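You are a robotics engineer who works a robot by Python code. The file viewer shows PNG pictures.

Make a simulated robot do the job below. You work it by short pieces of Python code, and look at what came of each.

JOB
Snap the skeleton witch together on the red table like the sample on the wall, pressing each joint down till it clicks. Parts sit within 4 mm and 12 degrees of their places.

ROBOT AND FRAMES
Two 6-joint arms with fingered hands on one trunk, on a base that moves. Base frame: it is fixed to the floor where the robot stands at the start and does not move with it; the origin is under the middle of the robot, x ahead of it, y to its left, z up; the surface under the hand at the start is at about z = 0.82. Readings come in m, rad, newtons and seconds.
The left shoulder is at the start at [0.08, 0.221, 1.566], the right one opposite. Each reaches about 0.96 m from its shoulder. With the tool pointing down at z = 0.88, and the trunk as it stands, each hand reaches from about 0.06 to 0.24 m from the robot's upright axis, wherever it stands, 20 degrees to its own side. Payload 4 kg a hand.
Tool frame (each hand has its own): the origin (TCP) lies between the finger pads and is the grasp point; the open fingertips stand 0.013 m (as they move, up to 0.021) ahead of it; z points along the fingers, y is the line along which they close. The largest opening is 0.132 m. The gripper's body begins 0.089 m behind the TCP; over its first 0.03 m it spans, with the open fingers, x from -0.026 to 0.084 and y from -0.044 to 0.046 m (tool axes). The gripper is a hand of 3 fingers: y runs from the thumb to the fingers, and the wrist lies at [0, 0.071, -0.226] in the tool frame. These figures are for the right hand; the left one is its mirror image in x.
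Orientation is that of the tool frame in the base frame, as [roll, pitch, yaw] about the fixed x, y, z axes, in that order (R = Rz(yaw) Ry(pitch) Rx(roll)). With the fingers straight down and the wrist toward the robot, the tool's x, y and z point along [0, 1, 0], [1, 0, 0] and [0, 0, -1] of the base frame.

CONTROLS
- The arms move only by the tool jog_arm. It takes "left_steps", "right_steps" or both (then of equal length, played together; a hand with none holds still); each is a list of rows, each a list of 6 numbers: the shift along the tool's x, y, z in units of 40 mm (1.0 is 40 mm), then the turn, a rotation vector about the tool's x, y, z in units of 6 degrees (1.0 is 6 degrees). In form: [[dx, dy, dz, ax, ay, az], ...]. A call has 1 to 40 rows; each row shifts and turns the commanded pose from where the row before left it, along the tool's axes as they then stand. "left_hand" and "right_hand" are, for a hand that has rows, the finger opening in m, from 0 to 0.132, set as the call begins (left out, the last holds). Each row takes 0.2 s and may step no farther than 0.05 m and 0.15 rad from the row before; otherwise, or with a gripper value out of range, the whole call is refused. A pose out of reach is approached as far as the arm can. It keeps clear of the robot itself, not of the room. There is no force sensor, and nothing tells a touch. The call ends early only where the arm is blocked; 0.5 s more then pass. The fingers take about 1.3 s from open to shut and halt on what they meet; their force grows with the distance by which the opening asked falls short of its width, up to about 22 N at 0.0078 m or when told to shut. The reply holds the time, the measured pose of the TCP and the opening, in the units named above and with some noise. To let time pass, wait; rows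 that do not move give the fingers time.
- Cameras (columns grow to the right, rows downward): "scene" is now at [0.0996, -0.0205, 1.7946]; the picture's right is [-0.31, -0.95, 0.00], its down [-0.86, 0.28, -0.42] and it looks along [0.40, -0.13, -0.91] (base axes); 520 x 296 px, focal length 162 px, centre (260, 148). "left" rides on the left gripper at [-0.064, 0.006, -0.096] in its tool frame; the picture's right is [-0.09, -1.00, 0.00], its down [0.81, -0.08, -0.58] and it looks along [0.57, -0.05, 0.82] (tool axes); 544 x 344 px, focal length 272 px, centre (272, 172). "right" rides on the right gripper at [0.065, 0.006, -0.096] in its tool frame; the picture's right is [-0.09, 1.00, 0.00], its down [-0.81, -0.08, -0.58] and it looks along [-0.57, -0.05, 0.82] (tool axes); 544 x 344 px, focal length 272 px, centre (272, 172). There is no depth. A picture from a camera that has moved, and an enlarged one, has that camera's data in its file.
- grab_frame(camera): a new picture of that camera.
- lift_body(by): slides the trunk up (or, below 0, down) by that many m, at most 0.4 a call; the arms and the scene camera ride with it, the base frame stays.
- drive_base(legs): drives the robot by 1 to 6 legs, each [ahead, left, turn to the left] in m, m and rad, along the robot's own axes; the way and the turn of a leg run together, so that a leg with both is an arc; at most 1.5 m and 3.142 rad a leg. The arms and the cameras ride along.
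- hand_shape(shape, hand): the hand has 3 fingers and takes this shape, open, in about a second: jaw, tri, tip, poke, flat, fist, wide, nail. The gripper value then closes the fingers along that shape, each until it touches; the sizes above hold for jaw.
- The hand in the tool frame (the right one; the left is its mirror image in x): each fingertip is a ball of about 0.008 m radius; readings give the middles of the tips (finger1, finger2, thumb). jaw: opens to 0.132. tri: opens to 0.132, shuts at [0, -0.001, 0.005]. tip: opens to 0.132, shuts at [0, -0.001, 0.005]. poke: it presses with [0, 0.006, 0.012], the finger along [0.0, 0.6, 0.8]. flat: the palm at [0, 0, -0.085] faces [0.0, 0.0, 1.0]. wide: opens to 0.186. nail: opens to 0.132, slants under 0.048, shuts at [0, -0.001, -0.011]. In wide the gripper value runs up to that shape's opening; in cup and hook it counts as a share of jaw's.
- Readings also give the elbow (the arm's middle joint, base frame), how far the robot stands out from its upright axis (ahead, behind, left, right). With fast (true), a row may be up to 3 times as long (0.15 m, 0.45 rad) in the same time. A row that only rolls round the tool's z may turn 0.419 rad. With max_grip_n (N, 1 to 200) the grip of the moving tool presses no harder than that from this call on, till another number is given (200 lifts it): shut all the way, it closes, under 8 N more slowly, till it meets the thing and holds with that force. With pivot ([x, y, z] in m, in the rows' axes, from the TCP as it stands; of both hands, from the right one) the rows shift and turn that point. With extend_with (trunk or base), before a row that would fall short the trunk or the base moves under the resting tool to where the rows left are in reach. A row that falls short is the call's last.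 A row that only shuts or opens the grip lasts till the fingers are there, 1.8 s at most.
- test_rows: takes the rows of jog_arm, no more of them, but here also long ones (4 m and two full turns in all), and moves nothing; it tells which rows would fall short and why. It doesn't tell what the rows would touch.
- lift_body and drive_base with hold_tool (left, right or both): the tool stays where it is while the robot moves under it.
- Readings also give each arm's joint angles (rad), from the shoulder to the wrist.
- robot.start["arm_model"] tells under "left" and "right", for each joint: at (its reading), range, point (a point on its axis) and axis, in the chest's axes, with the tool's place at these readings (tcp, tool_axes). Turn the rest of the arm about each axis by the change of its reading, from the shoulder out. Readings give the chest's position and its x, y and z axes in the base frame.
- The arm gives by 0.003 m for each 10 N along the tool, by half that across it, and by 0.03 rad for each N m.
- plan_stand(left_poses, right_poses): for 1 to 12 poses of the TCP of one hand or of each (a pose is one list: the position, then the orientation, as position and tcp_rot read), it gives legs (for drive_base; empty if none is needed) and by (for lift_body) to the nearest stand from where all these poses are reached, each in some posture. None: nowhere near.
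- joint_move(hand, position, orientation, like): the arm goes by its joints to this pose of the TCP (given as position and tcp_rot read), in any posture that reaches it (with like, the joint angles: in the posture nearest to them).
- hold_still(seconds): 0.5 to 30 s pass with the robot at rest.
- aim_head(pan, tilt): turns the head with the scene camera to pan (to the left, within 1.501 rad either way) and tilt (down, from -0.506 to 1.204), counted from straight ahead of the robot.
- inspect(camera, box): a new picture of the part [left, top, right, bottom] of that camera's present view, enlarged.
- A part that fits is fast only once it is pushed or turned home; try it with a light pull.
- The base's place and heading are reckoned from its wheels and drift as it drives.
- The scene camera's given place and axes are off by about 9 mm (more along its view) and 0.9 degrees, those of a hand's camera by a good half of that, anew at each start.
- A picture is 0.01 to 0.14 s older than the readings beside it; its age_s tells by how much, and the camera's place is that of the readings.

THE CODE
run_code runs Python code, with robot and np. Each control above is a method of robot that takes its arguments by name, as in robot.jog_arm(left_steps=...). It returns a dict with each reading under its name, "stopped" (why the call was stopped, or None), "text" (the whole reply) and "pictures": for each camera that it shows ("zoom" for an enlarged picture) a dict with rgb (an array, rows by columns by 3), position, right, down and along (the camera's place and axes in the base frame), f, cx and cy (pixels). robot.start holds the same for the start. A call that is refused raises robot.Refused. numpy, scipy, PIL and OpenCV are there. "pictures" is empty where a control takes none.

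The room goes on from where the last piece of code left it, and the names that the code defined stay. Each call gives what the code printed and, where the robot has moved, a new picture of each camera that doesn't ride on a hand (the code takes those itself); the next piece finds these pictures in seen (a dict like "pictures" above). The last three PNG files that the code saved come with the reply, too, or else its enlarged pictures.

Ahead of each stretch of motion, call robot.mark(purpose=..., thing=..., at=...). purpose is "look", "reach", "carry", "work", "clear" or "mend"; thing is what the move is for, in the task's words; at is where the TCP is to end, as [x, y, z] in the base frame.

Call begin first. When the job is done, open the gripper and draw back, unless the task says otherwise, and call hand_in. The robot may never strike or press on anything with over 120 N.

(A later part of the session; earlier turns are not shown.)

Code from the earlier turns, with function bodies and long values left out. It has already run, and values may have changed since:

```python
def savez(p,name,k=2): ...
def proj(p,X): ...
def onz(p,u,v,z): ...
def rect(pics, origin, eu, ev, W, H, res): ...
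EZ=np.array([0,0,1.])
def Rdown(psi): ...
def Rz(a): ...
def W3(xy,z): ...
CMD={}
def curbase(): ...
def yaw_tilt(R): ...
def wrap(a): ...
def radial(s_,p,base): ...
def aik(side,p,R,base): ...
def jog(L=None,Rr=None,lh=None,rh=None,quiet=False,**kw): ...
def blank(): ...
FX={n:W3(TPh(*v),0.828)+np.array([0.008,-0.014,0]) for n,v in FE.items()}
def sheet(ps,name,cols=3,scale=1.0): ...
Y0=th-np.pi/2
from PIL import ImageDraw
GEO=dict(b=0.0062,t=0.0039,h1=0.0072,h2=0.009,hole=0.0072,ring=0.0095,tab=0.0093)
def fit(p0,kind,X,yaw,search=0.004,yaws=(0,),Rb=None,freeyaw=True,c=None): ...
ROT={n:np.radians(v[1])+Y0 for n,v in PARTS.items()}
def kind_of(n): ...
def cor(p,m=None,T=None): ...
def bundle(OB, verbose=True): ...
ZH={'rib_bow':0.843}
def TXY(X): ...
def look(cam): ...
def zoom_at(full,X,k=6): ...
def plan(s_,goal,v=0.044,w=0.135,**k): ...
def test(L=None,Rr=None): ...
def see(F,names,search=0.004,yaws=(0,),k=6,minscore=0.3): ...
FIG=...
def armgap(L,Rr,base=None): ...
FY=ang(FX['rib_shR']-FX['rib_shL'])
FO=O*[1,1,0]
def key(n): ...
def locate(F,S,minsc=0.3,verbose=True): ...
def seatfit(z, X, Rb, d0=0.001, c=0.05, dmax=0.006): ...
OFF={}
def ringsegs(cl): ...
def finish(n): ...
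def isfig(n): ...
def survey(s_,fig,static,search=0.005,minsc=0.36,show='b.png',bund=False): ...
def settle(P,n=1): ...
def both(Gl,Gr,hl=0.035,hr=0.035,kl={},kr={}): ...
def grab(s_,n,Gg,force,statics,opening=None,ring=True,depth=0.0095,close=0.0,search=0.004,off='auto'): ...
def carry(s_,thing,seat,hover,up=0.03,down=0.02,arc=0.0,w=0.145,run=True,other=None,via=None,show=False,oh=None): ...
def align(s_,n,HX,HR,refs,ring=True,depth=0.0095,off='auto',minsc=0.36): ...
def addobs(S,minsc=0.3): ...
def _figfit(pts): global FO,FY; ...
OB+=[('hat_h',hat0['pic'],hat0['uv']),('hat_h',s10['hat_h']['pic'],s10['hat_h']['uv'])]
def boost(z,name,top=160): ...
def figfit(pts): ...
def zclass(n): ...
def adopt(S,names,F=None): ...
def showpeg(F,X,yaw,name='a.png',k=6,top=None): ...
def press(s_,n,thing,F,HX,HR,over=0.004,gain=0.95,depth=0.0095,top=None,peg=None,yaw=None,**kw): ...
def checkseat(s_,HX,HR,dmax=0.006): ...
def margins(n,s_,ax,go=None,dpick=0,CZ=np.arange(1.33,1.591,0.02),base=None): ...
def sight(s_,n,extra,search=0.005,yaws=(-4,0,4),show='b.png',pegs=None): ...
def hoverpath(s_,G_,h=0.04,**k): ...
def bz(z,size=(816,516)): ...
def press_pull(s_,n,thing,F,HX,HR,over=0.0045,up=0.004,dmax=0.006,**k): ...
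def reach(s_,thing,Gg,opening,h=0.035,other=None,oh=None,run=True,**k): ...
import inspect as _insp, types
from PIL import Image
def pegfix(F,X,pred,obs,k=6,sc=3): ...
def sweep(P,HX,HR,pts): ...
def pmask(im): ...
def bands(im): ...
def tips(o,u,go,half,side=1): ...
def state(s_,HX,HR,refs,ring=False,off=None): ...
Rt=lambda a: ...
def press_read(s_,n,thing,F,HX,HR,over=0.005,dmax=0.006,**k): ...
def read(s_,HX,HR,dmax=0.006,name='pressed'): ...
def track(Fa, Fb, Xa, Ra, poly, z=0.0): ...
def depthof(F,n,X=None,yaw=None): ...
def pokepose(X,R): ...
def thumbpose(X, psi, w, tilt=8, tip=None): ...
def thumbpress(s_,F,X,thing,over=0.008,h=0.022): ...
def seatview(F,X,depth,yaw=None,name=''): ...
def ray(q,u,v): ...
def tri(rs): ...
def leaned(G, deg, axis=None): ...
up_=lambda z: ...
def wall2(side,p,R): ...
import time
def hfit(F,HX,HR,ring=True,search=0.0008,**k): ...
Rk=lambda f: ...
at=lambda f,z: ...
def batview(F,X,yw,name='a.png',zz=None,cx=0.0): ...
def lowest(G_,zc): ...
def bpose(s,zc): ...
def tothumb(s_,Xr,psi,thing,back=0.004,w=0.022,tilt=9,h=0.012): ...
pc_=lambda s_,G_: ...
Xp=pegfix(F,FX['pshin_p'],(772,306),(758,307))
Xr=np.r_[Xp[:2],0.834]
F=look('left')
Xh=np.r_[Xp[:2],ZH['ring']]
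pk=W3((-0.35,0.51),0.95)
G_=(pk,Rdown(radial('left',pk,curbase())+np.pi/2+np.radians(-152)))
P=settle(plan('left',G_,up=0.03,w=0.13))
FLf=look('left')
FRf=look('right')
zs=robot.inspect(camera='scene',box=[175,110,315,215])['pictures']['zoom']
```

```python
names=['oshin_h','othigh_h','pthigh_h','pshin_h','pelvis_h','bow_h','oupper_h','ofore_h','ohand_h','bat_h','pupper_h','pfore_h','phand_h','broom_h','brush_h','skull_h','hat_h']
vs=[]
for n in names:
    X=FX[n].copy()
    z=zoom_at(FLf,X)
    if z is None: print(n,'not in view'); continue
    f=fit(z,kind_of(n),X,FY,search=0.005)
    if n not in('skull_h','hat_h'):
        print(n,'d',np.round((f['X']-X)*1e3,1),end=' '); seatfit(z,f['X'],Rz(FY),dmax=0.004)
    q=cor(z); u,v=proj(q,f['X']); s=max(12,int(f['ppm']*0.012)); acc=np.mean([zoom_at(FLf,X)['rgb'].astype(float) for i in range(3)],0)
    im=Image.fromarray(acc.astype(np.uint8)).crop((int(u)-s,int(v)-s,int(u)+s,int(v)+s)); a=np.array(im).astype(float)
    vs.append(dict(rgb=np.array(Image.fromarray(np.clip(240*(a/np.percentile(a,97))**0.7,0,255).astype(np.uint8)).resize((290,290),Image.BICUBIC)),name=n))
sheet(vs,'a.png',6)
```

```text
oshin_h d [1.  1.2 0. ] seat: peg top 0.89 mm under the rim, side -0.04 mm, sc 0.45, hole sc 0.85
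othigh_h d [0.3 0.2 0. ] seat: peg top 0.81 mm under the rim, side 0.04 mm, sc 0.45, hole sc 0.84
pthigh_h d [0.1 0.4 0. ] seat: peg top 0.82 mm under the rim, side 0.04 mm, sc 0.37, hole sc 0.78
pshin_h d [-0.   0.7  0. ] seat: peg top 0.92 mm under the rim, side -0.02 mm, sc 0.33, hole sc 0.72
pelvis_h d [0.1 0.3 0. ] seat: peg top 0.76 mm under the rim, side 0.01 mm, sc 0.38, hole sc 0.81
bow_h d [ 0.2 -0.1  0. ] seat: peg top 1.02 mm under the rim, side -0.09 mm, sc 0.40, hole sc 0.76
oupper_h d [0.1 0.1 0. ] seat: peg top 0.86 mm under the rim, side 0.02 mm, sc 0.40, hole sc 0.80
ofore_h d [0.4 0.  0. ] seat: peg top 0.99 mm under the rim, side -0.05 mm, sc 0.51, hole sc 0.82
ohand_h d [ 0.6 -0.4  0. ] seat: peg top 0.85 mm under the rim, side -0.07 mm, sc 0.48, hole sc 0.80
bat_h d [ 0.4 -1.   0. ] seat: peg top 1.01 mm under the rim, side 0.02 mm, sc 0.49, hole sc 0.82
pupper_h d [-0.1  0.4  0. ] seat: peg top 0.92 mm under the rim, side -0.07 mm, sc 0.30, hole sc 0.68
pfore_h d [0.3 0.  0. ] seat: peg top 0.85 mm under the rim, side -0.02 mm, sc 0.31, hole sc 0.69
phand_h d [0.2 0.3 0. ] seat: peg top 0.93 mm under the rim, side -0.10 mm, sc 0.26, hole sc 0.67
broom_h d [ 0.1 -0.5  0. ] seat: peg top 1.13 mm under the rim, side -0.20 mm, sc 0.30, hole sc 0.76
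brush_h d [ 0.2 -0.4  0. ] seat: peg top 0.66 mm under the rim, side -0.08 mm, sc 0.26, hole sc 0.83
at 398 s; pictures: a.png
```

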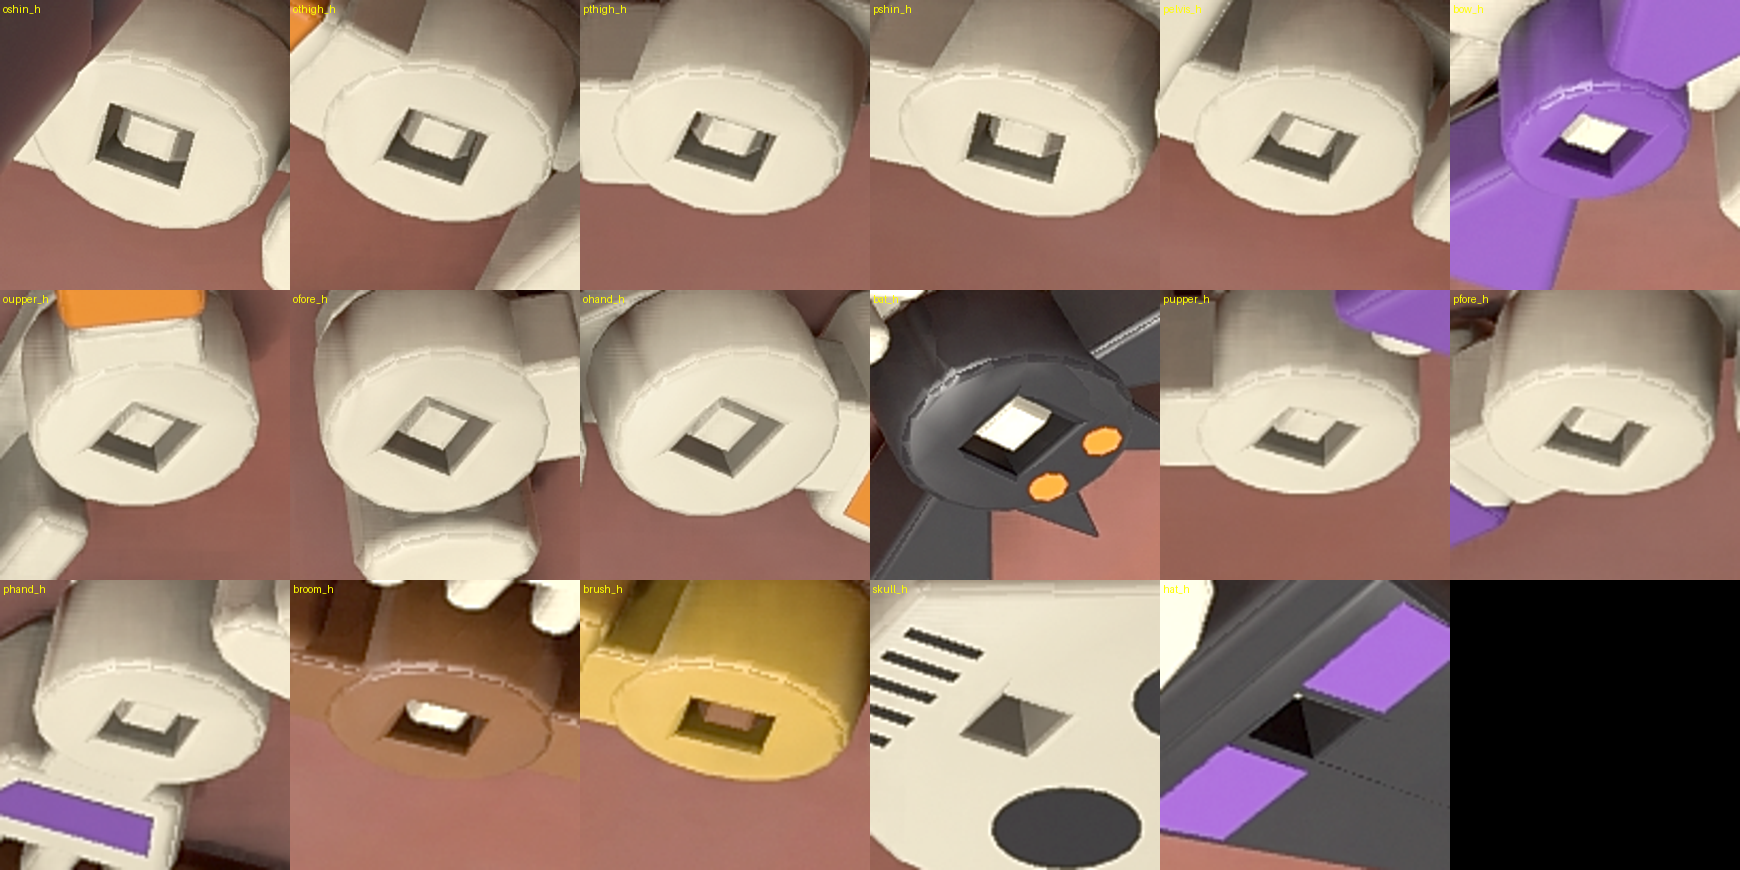

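```python
def sc_tiles(box):
    out=[]
    for x in range(box[0],box[2],80):
        for y in range(box[1],box[3],44):
            zt=robot.inspect(camera='scene',box=[x,y,min(520,x+87),min(296,y+50)])['pictures']['zoom']; zt['cam']='scene'; out.append(zt)
    return out
tA=sc_tiles((190,112,300,215)); tB=sc_tiles((150,0,280,115))
res=0.0006; W_,H_=800,900
ex=Rz(FY)@[1.,0,0]; ey=Rz(FY)@[0,1.,0]; o=np.r_[FO[:2],0.832]-ex*0.22+ey*0.19
A=rect(tA,o,ex,-ey,W_,H_,res)
exs=Rz(Y0)@[1.,0,0]; oS=W3((-0.33,0.905),1.41)
B=rect(tB,oS,exs,-EZ,W_,H_,res)
g_=lambda im:(255*(im/255.)**0.75).astype(np.uint8)
Image.fromarray(np.concatenate([g_(A),g_(B)],1)).save('b.png')
```

```text
at 398 s; pictures: b.png
```

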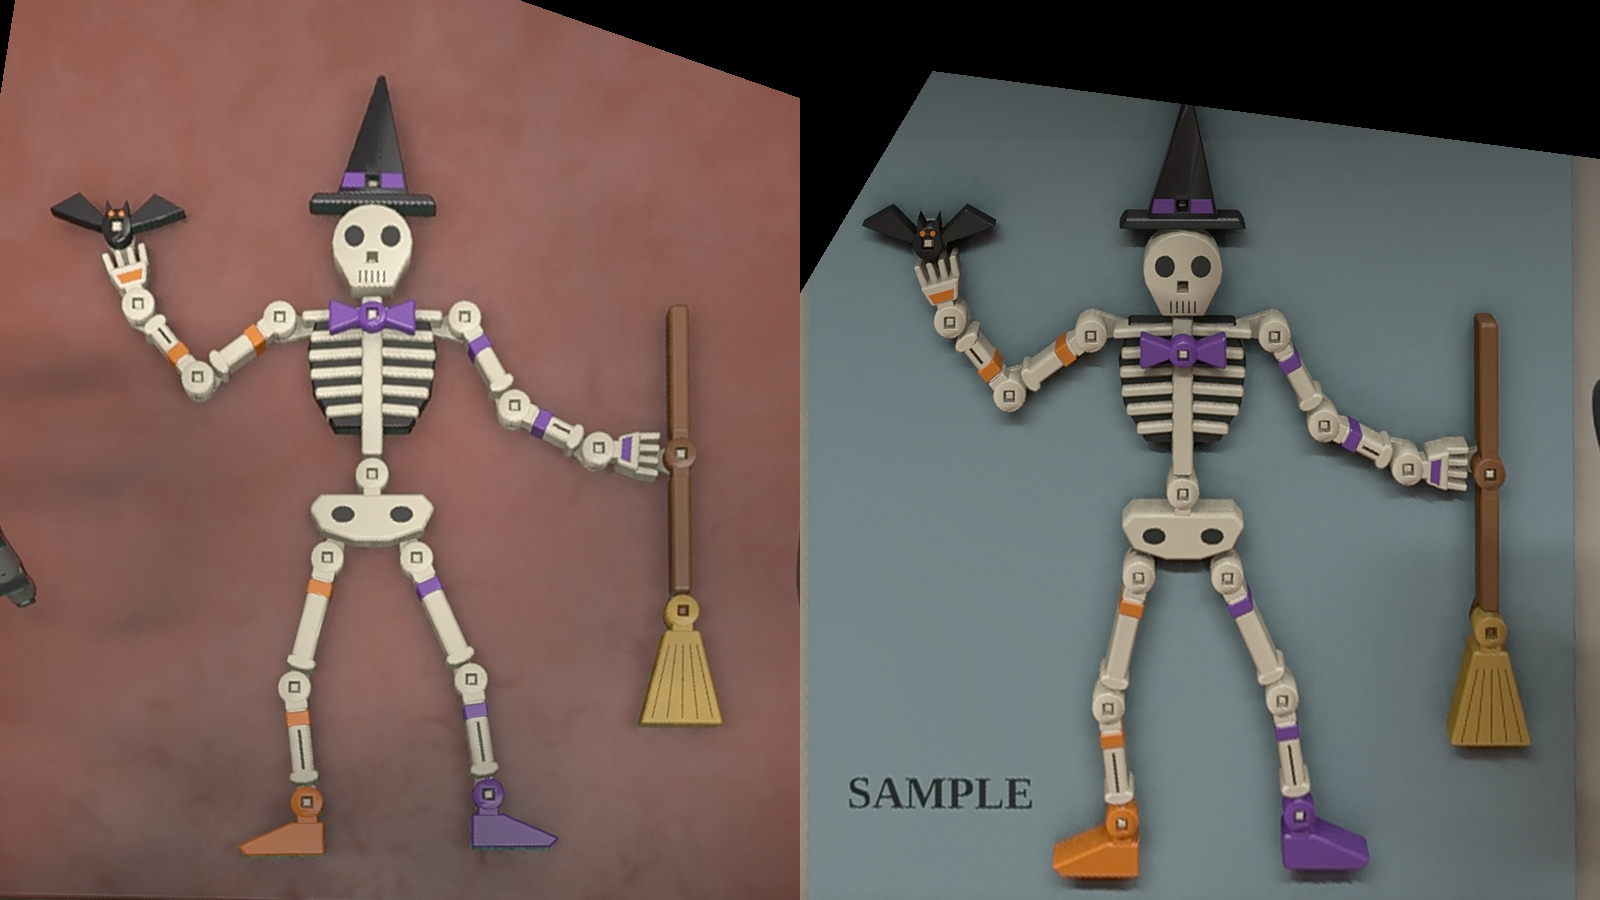

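```python
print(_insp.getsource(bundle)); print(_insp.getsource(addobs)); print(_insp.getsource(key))
o0=[o for o in OB if 'skull' in str(o.get('n',o.get('name',o.get('key',''))))] if isinstance(OB[0],dict) else [o for o in OB if 'skull' in str(o[:3])]
print(type(OB[0]), len(OB), len(o0)); print({k:(v if np.size(v)<4 else '...') for k,v in OB[0].items() if k!='pic'} if isinstance(OB[0],dict) else [type(x) for x in OB[0]])
blank()
```

```text
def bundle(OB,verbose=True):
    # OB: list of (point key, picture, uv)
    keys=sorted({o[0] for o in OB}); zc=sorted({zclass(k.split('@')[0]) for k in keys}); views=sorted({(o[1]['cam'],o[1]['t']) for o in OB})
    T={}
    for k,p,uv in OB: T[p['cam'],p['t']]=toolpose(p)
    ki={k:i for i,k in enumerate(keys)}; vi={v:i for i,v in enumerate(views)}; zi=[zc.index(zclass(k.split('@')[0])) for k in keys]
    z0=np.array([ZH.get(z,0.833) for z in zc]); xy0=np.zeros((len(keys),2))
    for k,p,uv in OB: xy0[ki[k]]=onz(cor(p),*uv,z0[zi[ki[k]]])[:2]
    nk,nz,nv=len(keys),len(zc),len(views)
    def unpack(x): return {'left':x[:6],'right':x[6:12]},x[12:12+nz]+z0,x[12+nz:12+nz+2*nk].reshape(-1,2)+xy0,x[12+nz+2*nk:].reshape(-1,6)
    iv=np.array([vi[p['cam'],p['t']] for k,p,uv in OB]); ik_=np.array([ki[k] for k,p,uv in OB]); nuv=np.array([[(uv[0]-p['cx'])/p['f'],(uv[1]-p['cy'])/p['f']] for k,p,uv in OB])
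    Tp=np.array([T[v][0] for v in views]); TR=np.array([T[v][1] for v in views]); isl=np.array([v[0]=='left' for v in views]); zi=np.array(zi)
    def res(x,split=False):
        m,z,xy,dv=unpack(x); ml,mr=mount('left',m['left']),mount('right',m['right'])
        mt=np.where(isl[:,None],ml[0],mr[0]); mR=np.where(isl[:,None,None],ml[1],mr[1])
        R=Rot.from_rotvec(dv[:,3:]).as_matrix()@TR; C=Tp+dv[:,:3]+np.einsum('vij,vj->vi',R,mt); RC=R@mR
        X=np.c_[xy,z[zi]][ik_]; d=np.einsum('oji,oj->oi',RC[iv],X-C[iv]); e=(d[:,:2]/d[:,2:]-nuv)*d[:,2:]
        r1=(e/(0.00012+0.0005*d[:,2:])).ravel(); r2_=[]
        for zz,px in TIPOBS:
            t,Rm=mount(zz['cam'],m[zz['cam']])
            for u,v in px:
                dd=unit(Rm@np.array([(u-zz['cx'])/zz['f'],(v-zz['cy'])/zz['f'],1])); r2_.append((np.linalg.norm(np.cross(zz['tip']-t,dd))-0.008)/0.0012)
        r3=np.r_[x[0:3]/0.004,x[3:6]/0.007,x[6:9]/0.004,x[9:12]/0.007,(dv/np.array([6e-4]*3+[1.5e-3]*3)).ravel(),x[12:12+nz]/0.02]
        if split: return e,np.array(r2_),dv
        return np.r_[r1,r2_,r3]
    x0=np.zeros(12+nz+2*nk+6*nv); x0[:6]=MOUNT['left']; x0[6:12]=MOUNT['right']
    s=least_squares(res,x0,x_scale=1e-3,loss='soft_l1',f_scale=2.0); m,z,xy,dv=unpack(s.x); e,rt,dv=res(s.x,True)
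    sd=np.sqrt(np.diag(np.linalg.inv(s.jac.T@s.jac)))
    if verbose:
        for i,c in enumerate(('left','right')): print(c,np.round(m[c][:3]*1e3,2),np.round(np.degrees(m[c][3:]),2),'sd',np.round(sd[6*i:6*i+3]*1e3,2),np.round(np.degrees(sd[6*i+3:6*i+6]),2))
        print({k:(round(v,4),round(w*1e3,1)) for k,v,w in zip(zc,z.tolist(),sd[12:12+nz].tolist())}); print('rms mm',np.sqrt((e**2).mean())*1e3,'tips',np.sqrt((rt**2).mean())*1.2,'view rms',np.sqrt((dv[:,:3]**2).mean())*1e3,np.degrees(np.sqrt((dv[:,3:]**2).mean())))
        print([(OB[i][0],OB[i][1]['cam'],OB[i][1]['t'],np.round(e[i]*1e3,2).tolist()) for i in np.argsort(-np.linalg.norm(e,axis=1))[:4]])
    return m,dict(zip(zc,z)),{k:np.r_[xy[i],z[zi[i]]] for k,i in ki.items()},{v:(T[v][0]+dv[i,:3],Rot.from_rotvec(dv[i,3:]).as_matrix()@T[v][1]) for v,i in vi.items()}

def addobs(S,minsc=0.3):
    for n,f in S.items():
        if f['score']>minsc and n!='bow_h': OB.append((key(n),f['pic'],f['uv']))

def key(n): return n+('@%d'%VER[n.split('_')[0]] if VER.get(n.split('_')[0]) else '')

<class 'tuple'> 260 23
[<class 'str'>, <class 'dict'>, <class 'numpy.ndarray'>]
at 398 s; pictures: _.png
```

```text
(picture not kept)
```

```python
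print([(o[0],o[1]['cam'],o[1]['t']) for o in OB if 'skull_h' in o[0]])
tq=[o[1]['t'] for o in OB if o[0]=='skull_h']; print('loose until',max(tq) if tq else None)
# add the late views (figure at rest apart from small shifts; each gets its own version)
_z0=zclass
def zclass(n): return n if n.startswith('skullA') else _z0(n)
OB2=[((('skullA_h@'+k.split('@')[1]) if k.startswith('skull_h@') else k),p,uv) for k,p,uv in OB if not k.startswith('hat_h@') and not k.startswith('bat')]
ZH['skullA_h']=ZH['skull_h']
t0=time.time(); m_,zz_,PT_,TV_=bundle(OB2); zclass=_z0; print(time.time()-t0)
blank()
```

```text
[('skull_h', 'left', 6.2), ('skull_h', 'right', 6.2), ('skull_h', 'left', 18.1), ('skull_h', 'left', 30.1), ('skull_h', 'right', 70.5), ('skull_h@4', 'right', 81.6), ('skull_h@7', 'right', 124.3), ('skull_h@9', 'right', 165.8), ('skull_h@10', 'right', 172.4), ('skull_h@10', 'left', 181.7), ('skull_h@11', 'left', 187.7), ('skull_h@11', 'right', 198.5), ('skull_h@12', 'right', 203.8), ('skull_h@12', 'right', 205.3), ('skull_h@16', 'right', 293.7), ('skull_h@17', 'right', 309.9), ('skull_h@17', 'right', 317.1)]
loose until 70.5
left [ 8.5  -0.06  7.21] [0.22 0.13 0.14] sd [0.22 0.23 0.61] [0.05 0.06 0.05]
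right [  0.34  -2.01 -12.03] [0.09 0.18 0.2 ] sd [0.2  0.24 0.63] [0.05 0.06 0.05]
{'bow_h': (0.8295, 0.7), 'broom_h': (0.833, 20.0), 'hat_h': (0.8322, 0.7), 'peg': (0.8323, 0.6), 'rib_bow': (0.8432, 0.7), 'ring': (0.8334, 0.6), 'skullA_h': (0.8386, 0.6), 'skull_h': (0.8385, 0.6)}
rms mm 0.03153259288916487 tips 0.8573896622636548 view rms 0.2896082994200724 0.014193694869974181
[('oupper_p', 'right', 6.2, [0.07, -0.12]), ('othigh_h', 'left', 92.8, [0.08, -0.08]), ('rib_shR', 'left', 8.4, [0.02, 0.11]), ('rib_shL', 'left', 6.2, [-0.09, -0.04])]
6.418260097503662
at 398 s; pictures: _.png
```

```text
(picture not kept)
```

```python
S=see(FLf,['skull_h','oupper_h','pupper_h','bow_h','ofore_h','pelvis_h'],search=0.003); T0_=FLf['T']; locate(FLf,S,0.36)
print('skull_p model',FIG['skull_p'],FIG['rib_neck'],OFF.get('skull'))
Xs=onz(cor(S['skull_h']['pic'],T=FLf['T']),*S['skull_h']['uv'],ZH['skull_h']); Xhat=Xs+Rz(FY)@OFF['skull']; Xhat[2]=0.8356
z=zoom_at(FLf,Xhat); acc=np.mean([zoom_at(FLf,Xhat)['rgb'].astype(float) for i in range(8)],0); z['rgb']=acc.astype(np.uint8); q=cor(z,T=FLf['T'])
print('view tan',np.linalg.norm((q['position']-Xhat)[:2])/(q['position']-Xhat)[2])
u,v=proj(q,Xhat); s=40; u0,v0=int(u)-s,int(v)-s; k=12
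a=acc[v0:v0+2*s,u0:u0+2*s]; im=Image.fromarray(np.clip(255*(a/np.percentile(a,90))**0.6,0,255).astype(np.uint8)).resize((2*s*k,2*s*k),Image.BICUBIC); d=ImageDraw.Draw(im)
o=np.array([[-1,1],[1,1],[1,-1],[-1,-1]])/2.
for w,zz,col in ((GEO['hole'],0.8352,(0,255,0)),(GEO['hole'],0.8365,(255,255,0)),(GEO['t'],ZH['peg'],(255,0,0))):
    for c_ in o:
        a_,b_=(proj(q,np.r_[Xhat[:2],zz]+Rz(FY)@np.r_[c_*w,0])-[u0,v0])*k; d.ellipse([a_-4,b_-4,a_+4,b_+4],fill=col)
im.save('a.png')
```

```text
skull_h sc 0.71 d mm [-0.1   0.43  0.  ] yaw 0.4
oupper_h sc 0.66 d mm [0.14 0.14 0.  ] yaw 0.8
pupper_h sc 0.56 d mm [-0.11  0.43  0.  ] yaw 0.4
bow_h sc 0.61 d mm [ 0.17 -0.1   0.  ] yaw 0.8
ofore_h sc 0.66 d mm [0.42 0.05 0.  ] yaw 0.9
pelvis_h sc 0.67 d mm [0.15 0.28 0.  ] yaw 0.5
locate: corr mm [-0.33 -0.02  0.04] mrad [-0.39 -0.03  0.72] res {'skull_h': np.float64(0.9), 'oupper_h': np.float64(0.0), 'pupper_h': np.float64(0.7), 'bow_h': np.float64(1.2), 'ofore_h': np.float64(1.4), 'pelvis_h': np.float64(0.2)} vs cmd [-0.54 -1.63  1.37]
skull_p model (np.float64(2.574975410270851e-15), np.float64(77.80170067912705)) (0, 31.9) [ 2.57497541e-18  4.59017007e-02 -6.24904798e-03]
view tan 1.7349720380882288
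at 398 s; pictures: a.png
```

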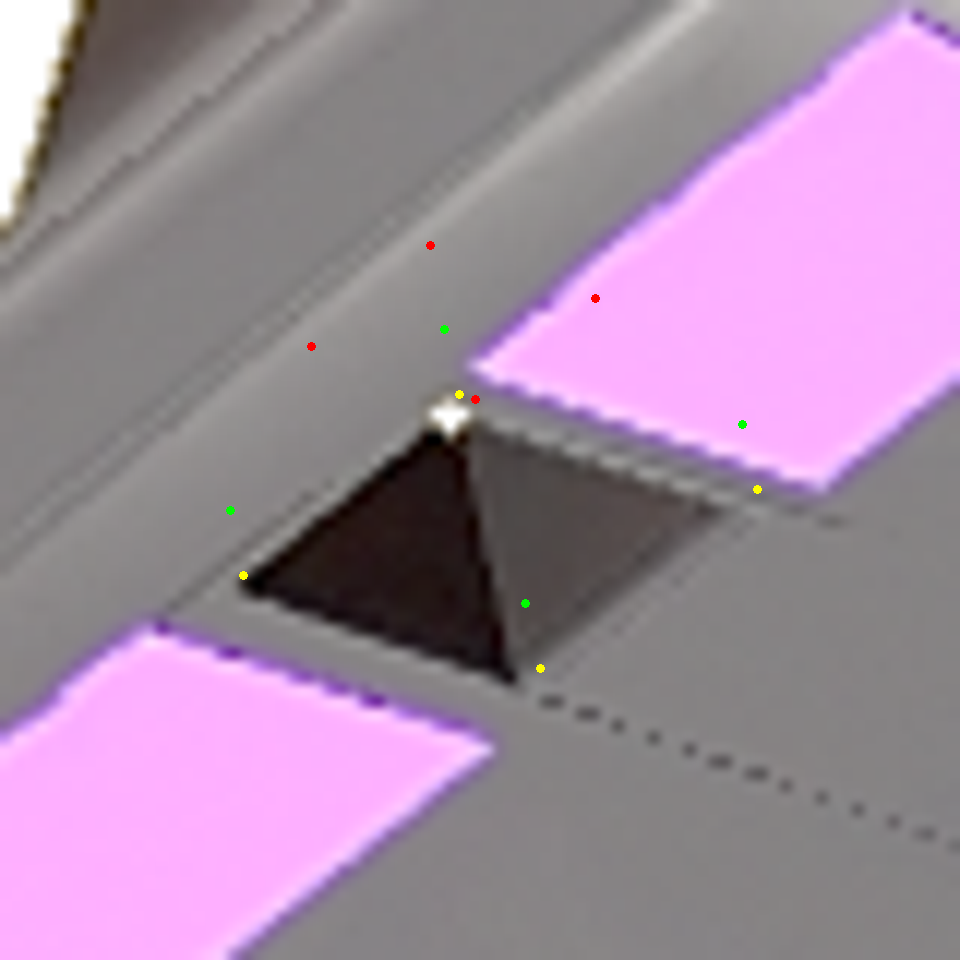

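Request:
hand_in()

```text
Handed in.
```

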